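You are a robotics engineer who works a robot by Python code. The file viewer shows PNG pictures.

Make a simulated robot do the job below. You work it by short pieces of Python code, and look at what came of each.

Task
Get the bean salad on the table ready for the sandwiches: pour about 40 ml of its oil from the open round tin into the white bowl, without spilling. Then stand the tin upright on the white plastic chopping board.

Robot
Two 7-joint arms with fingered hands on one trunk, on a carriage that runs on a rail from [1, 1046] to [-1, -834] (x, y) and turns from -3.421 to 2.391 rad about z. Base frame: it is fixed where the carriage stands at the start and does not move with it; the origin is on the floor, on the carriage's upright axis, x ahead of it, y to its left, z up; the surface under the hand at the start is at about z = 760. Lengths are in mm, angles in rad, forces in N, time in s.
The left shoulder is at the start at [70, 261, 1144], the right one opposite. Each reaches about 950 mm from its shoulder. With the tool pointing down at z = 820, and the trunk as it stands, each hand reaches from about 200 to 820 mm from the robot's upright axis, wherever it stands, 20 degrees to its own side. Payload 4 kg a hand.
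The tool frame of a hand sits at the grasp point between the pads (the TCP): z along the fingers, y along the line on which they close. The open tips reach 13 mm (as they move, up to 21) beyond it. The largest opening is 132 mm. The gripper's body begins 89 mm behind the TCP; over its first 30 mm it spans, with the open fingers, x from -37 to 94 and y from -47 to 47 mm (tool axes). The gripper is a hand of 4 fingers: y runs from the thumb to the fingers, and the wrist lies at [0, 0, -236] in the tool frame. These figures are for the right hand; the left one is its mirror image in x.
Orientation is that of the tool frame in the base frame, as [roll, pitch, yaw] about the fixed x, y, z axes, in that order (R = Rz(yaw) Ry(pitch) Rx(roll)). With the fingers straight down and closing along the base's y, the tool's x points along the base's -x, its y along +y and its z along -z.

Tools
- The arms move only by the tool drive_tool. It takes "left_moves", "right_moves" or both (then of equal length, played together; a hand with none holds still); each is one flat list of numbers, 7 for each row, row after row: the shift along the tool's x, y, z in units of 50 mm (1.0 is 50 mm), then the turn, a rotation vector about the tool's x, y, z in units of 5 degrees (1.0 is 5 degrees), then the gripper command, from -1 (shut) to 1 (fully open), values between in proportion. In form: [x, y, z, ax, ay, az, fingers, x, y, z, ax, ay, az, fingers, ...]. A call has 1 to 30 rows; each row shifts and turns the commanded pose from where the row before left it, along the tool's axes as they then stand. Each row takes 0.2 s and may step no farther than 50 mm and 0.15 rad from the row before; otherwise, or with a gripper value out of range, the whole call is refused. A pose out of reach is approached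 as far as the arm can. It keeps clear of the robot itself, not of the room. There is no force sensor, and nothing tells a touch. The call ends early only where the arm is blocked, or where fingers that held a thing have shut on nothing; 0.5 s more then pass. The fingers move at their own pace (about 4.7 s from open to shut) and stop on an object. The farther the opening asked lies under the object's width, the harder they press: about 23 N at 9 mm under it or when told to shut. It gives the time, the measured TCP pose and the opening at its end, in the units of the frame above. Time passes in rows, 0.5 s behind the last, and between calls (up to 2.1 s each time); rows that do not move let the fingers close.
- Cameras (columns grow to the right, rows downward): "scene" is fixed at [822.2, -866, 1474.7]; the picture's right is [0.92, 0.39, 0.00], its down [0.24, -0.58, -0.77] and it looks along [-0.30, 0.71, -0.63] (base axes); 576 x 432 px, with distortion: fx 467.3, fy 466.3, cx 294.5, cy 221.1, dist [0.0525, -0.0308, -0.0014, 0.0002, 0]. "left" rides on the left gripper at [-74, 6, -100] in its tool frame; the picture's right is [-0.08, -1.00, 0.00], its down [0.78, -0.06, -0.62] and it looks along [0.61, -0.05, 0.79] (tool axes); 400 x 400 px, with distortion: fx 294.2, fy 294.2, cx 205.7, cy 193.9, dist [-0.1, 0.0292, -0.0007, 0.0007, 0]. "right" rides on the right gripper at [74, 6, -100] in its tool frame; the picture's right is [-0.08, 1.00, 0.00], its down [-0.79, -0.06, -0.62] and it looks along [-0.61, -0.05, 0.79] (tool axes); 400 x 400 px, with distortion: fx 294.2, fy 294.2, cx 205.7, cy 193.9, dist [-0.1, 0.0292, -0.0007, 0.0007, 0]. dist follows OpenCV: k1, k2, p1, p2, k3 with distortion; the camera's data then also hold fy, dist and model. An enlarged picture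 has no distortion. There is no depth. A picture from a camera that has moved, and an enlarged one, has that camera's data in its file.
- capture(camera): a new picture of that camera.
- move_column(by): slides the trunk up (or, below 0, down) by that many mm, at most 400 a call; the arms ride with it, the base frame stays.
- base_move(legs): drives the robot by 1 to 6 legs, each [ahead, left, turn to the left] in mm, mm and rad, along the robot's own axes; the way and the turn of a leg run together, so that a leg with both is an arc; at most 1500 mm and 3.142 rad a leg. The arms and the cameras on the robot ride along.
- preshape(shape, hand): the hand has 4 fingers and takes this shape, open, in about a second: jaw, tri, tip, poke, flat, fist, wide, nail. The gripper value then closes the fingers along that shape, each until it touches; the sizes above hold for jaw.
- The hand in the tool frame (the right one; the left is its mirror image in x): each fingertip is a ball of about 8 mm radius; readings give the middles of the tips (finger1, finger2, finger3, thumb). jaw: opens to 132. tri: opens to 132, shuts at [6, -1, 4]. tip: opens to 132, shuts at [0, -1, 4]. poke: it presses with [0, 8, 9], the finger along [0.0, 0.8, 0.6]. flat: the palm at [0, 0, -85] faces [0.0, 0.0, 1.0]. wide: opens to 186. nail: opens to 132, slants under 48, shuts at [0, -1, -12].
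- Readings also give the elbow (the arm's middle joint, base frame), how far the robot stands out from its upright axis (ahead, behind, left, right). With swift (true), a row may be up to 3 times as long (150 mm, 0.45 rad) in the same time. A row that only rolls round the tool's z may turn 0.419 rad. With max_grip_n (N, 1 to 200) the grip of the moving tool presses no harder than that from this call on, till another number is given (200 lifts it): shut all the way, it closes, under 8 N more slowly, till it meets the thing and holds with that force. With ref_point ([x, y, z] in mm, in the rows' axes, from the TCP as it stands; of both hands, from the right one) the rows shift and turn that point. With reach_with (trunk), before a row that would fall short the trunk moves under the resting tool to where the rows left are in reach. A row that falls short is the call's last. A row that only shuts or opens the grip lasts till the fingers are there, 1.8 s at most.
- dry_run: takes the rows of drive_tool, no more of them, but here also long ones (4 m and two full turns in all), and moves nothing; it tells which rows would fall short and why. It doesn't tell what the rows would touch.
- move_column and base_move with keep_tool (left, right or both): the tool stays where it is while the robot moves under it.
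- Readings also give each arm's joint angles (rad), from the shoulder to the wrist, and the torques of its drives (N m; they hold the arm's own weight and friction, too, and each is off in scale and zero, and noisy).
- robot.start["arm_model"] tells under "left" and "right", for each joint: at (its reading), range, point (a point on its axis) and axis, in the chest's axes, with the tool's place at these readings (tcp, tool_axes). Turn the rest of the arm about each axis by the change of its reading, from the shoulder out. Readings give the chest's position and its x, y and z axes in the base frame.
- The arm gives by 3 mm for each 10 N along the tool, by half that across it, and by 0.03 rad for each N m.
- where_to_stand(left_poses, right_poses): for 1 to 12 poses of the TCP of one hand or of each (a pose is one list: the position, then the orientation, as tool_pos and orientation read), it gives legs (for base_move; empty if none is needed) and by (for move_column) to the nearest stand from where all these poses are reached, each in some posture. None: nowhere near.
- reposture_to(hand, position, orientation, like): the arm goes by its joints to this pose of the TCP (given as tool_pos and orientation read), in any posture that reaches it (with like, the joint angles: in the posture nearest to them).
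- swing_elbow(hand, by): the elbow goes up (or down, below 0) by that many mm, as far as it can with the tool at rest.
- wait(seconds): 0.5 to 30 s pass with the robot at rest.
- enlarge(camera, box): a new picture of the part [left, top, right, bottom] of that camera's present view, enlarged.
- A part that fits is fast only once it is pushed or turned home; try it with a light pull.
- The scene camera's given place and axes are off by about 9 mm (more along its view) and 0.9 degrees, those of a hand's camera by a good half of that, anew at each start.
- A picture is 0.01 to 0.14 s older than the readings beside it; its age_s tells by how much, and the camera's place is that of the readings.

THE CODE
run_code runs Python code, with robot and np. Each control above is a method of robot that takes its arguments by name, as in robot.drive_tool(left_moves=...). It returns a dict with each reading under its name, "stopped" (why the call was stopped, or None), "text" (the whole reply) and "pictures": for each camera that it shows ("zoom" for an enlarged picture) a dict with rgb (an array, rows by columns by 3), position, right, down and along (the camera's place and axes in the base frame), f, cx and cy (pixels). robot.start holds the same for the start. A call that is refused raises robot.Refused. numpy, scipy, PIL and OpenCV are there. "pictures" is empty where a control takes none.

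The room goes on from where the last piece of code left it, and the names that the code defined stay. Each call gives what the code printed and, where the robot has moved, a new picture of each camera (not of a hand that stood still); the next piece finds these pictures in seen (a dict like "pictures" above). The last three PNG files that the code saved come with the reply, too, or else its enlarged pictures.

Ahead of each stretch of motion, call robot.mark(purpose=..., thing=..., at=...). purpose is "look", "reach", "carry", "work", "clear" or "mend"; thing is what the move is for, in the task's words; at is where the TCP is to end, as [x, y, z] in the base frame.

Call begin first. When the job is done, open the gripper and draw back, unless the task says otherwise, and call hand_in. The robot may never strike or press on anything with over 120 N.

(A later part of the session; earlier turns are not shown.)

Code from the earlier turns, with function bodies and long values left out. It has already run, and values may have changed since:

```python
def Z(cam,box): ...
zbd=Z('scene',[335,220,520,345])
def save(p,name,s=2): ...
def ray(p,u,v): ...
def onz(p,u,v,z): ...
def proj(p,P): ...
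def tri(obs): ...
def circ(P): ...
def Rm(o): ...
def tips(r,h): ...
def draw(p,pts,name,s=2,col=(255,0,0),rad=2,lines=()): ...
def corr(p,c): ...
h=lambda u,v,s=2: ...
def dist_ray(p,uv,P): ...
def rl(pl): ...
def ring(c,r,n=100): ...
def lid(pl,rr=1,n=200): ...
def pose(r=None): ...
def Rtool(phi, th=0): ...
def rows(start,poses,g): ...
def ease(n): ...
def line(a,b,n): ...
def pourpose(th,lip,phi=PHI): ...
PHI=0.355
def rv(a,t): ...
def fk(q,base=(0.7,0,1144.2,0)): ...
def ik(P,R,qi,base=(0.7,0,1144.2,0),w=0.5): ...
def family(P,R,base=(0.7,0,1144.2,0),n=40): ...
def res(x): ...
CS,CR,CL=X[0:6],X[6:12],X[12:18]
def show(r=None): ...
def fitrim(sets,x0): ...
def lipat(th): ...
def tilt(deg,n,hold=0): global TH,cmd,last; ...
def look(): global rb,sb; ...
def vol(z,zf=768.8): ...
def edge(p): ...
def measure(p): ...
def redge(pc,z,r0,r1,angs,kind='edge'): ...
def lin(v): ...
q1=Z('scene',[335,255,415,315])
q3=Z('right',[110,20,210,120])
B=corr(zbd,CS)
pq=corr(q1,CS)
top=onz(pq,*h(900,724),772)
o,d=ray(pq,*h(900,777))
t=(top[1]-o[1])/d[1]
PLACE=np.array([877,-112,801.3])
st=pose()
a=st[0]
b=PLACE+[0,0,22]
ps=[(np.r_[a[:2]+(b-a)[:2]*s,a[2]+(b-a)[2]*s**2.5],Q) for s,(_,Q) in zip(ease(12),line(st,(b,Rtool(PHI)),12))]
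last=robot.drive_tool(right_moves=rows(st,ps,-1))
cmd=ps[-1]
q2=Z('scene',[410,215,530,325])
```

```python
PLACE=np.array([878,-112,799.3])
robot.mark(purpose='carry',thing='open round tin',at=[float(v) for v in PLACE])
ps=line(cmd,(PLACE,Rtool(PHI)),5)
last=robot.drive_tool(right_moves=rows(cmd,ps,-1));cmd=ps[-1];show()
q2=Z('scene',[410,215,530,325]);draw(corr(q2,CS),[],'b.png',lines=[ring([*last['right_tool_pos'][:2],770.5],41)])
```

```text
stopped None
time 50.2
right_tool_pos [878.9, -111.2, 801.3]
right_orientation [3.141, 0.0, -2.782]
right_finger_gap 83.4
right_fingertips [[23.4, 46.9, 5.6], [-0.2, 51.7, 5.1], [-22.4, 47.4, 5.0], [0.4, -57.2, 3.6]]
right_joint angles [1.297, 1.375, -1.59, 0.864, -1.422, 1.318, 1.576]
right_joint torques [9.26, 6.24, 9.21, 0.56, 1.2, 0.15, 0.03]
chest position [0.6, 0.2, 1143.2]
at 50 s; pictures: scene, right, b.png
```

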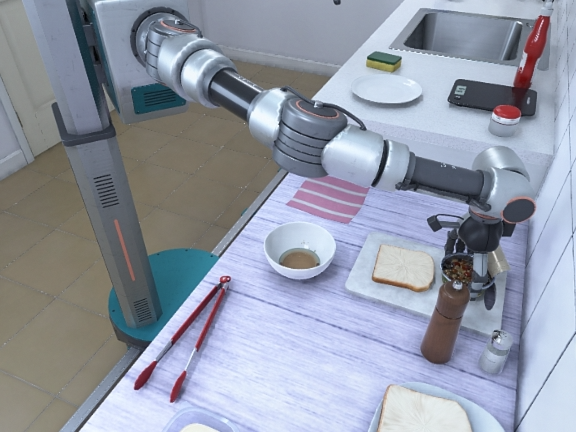

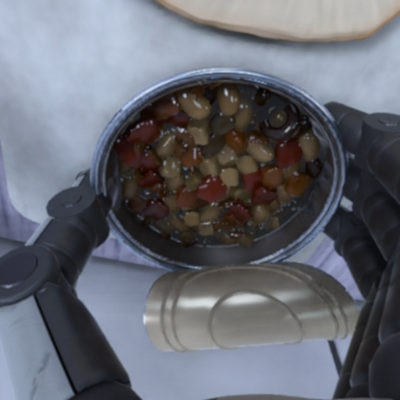

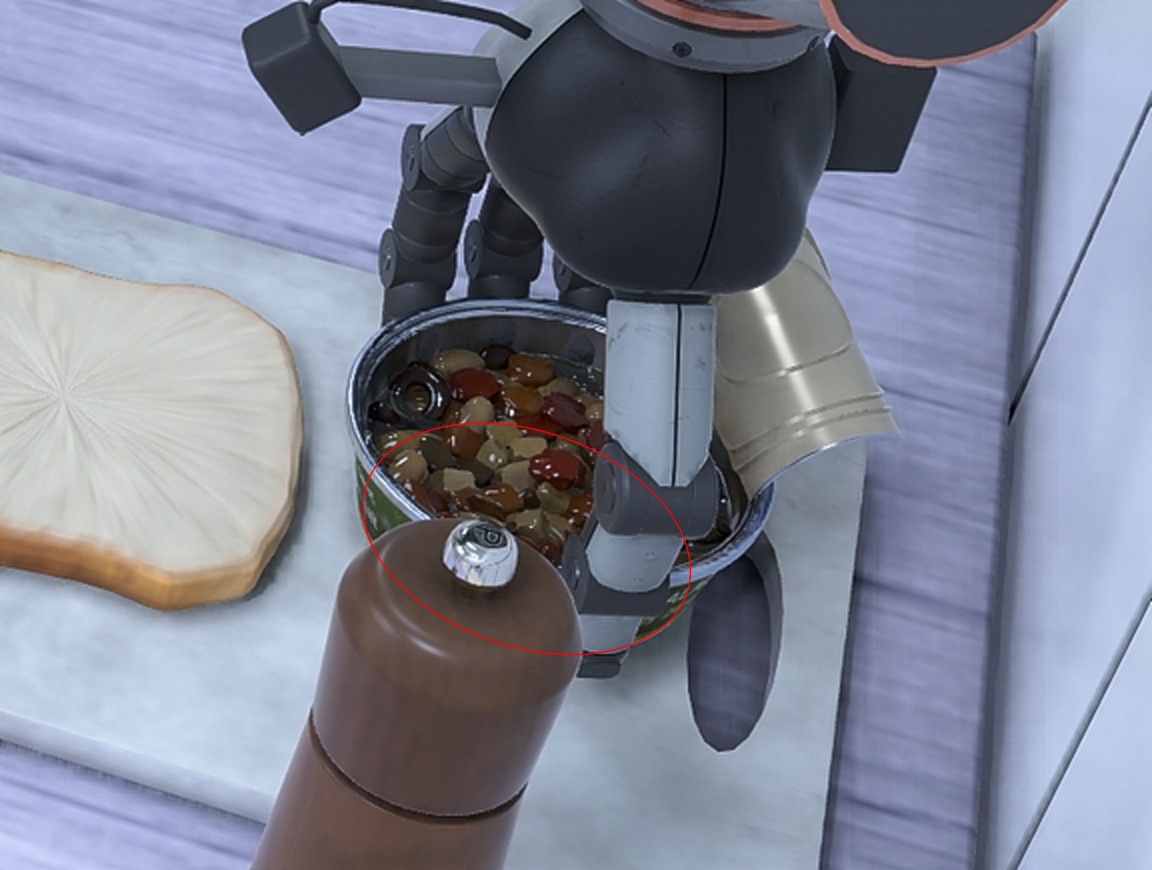

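```python
END=PLACE+[-110,-20,190]
robot.mark(purpose='clear',thing='open round tin',at=[float(v) for v in END])
last=robot.drive_tool(right_moves=[0,0,0,0,0,0,1]);show()
if last['right_finger_gap']>122:
    ps=[]
    for s in ease(10):
        k=max(0,(s-0.42)/0.58)**2
        ps.append((PLACE+[-110*k,-20*k,190*s],Rtool(PHI)))
    last=robot.drive_tool(right_moves=rows(cmd,ps,1));cmd=ps[-1];show()
save(Z('scene',[360,215,530,345]),'a.png',2);save(Z('scene',[200,200,400,390]),'b.png',2)
```

```text
stopped None
time 51.4
right_tool_pos [878.3, -112.1, 801.0]
right_orientation [3.141, 0.003, -2.785]
right_finger_gap 132.0
right_fingertips [[23.2, 74.9, 5.0], [-0.3, 73.3, 5.1], [-22.9, 73.0, 5.2], [-0.3, -74.8, 3.6]]
right_joint angles [1.297, 1.377, -1.59, 0.869, -1.422, 1.318, 1.578]
right_joint torques [8.73, 5.39, 8.79, -0.03, 1.15, 0.2, 0.04]
chest position [0.4, 0.3, 1143.2]
stopped None
time 53.8
right_tool_pos [766.3, -132.9, 990.5]
right_orientation [-3.14, 0.004, -2.786]
right_finger_gap 132.0
right_fingertips [[23.2, 74.9, 5.0], [-0.3, 73.3, 5.1], [-22.9, 73.0, 5.2], [-0.7, -76.1, 3.4]]
right_joint angles [1.723, 1.686, -1.463, 1.452, -1.623, 1.822, 1.864]
right_joint torques [4.85, -3.7, 10.95, 1.88, 1.2, 0.31, 0.02]
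chest position [0.5, 0.3, 1143.2]
at 54 s; pictures: scene, right, a.png, b.png
```

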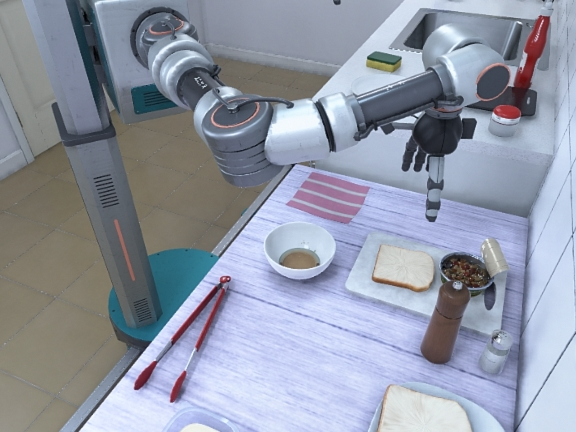

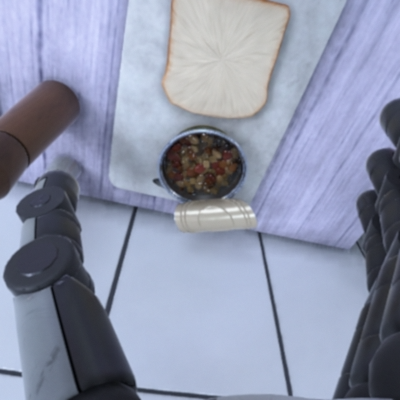

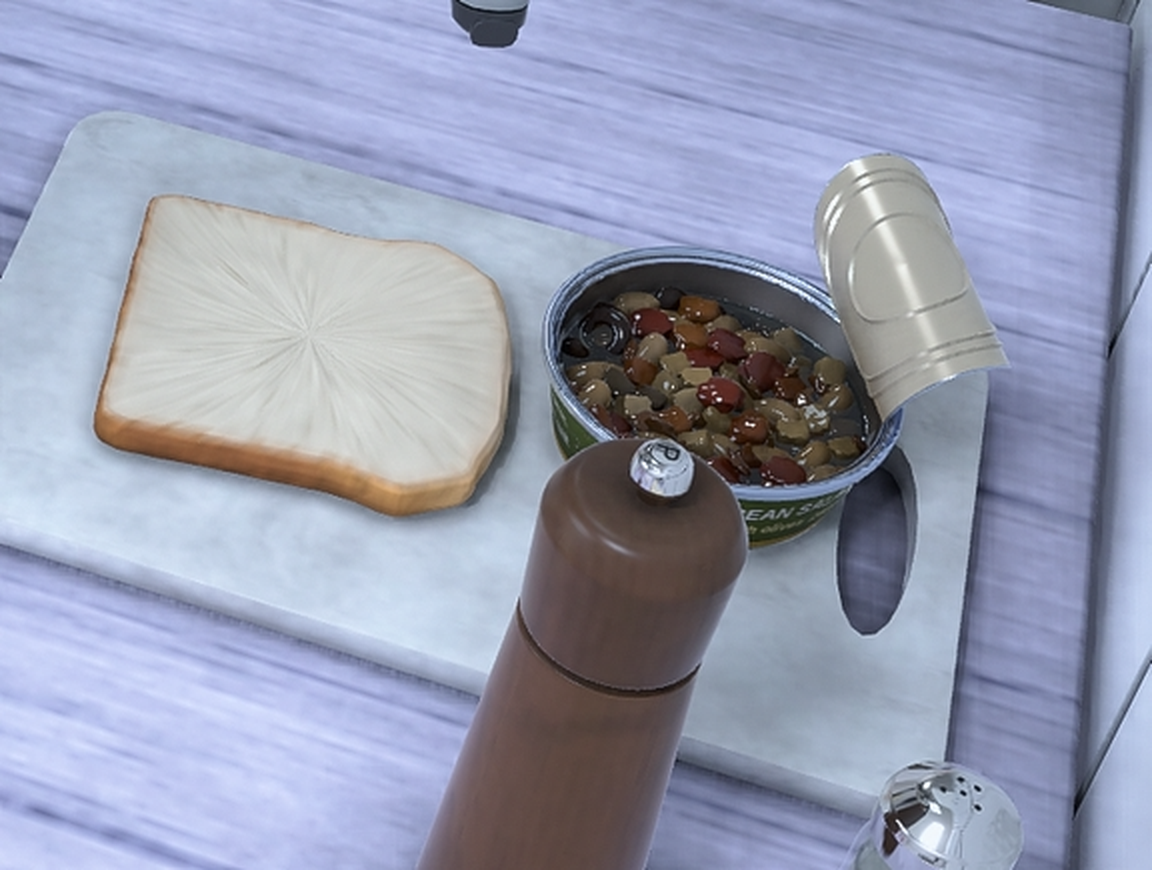

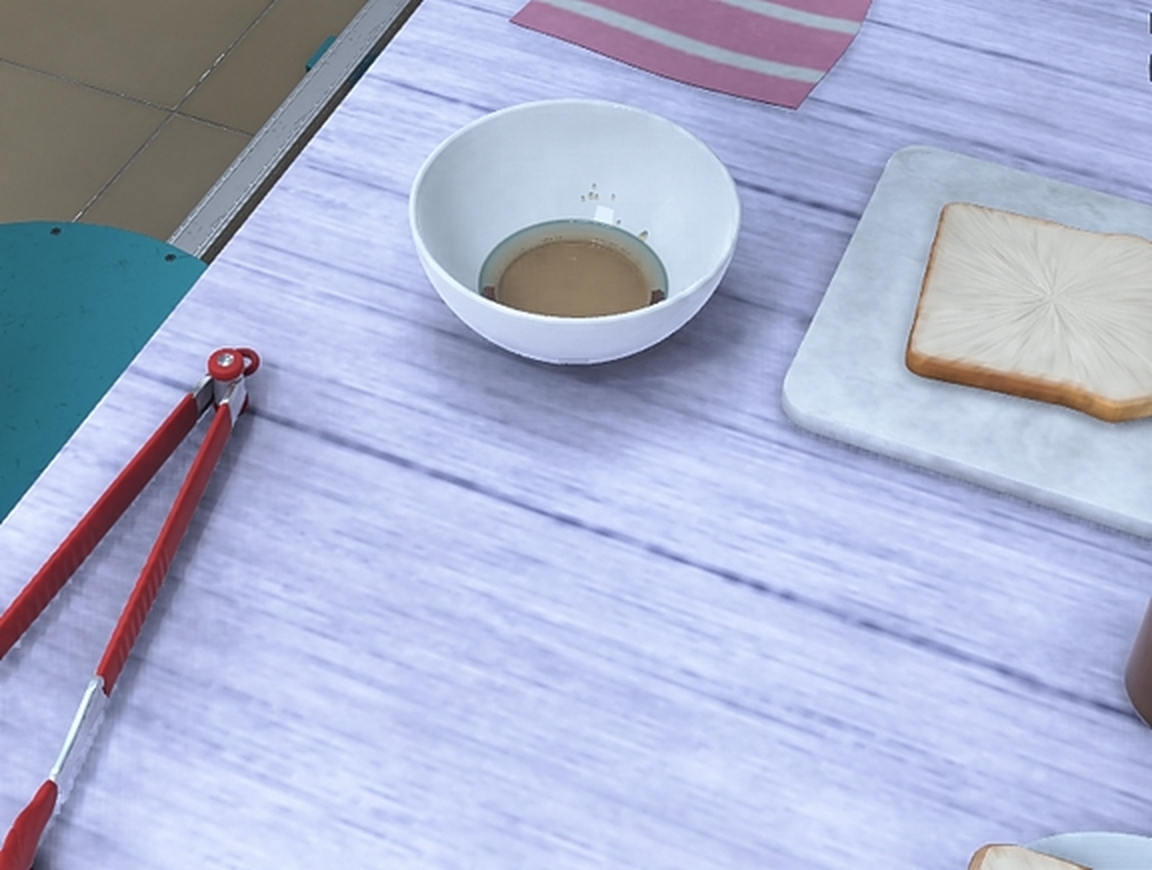

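Request:
hand_in()

```text
Handed in.
```

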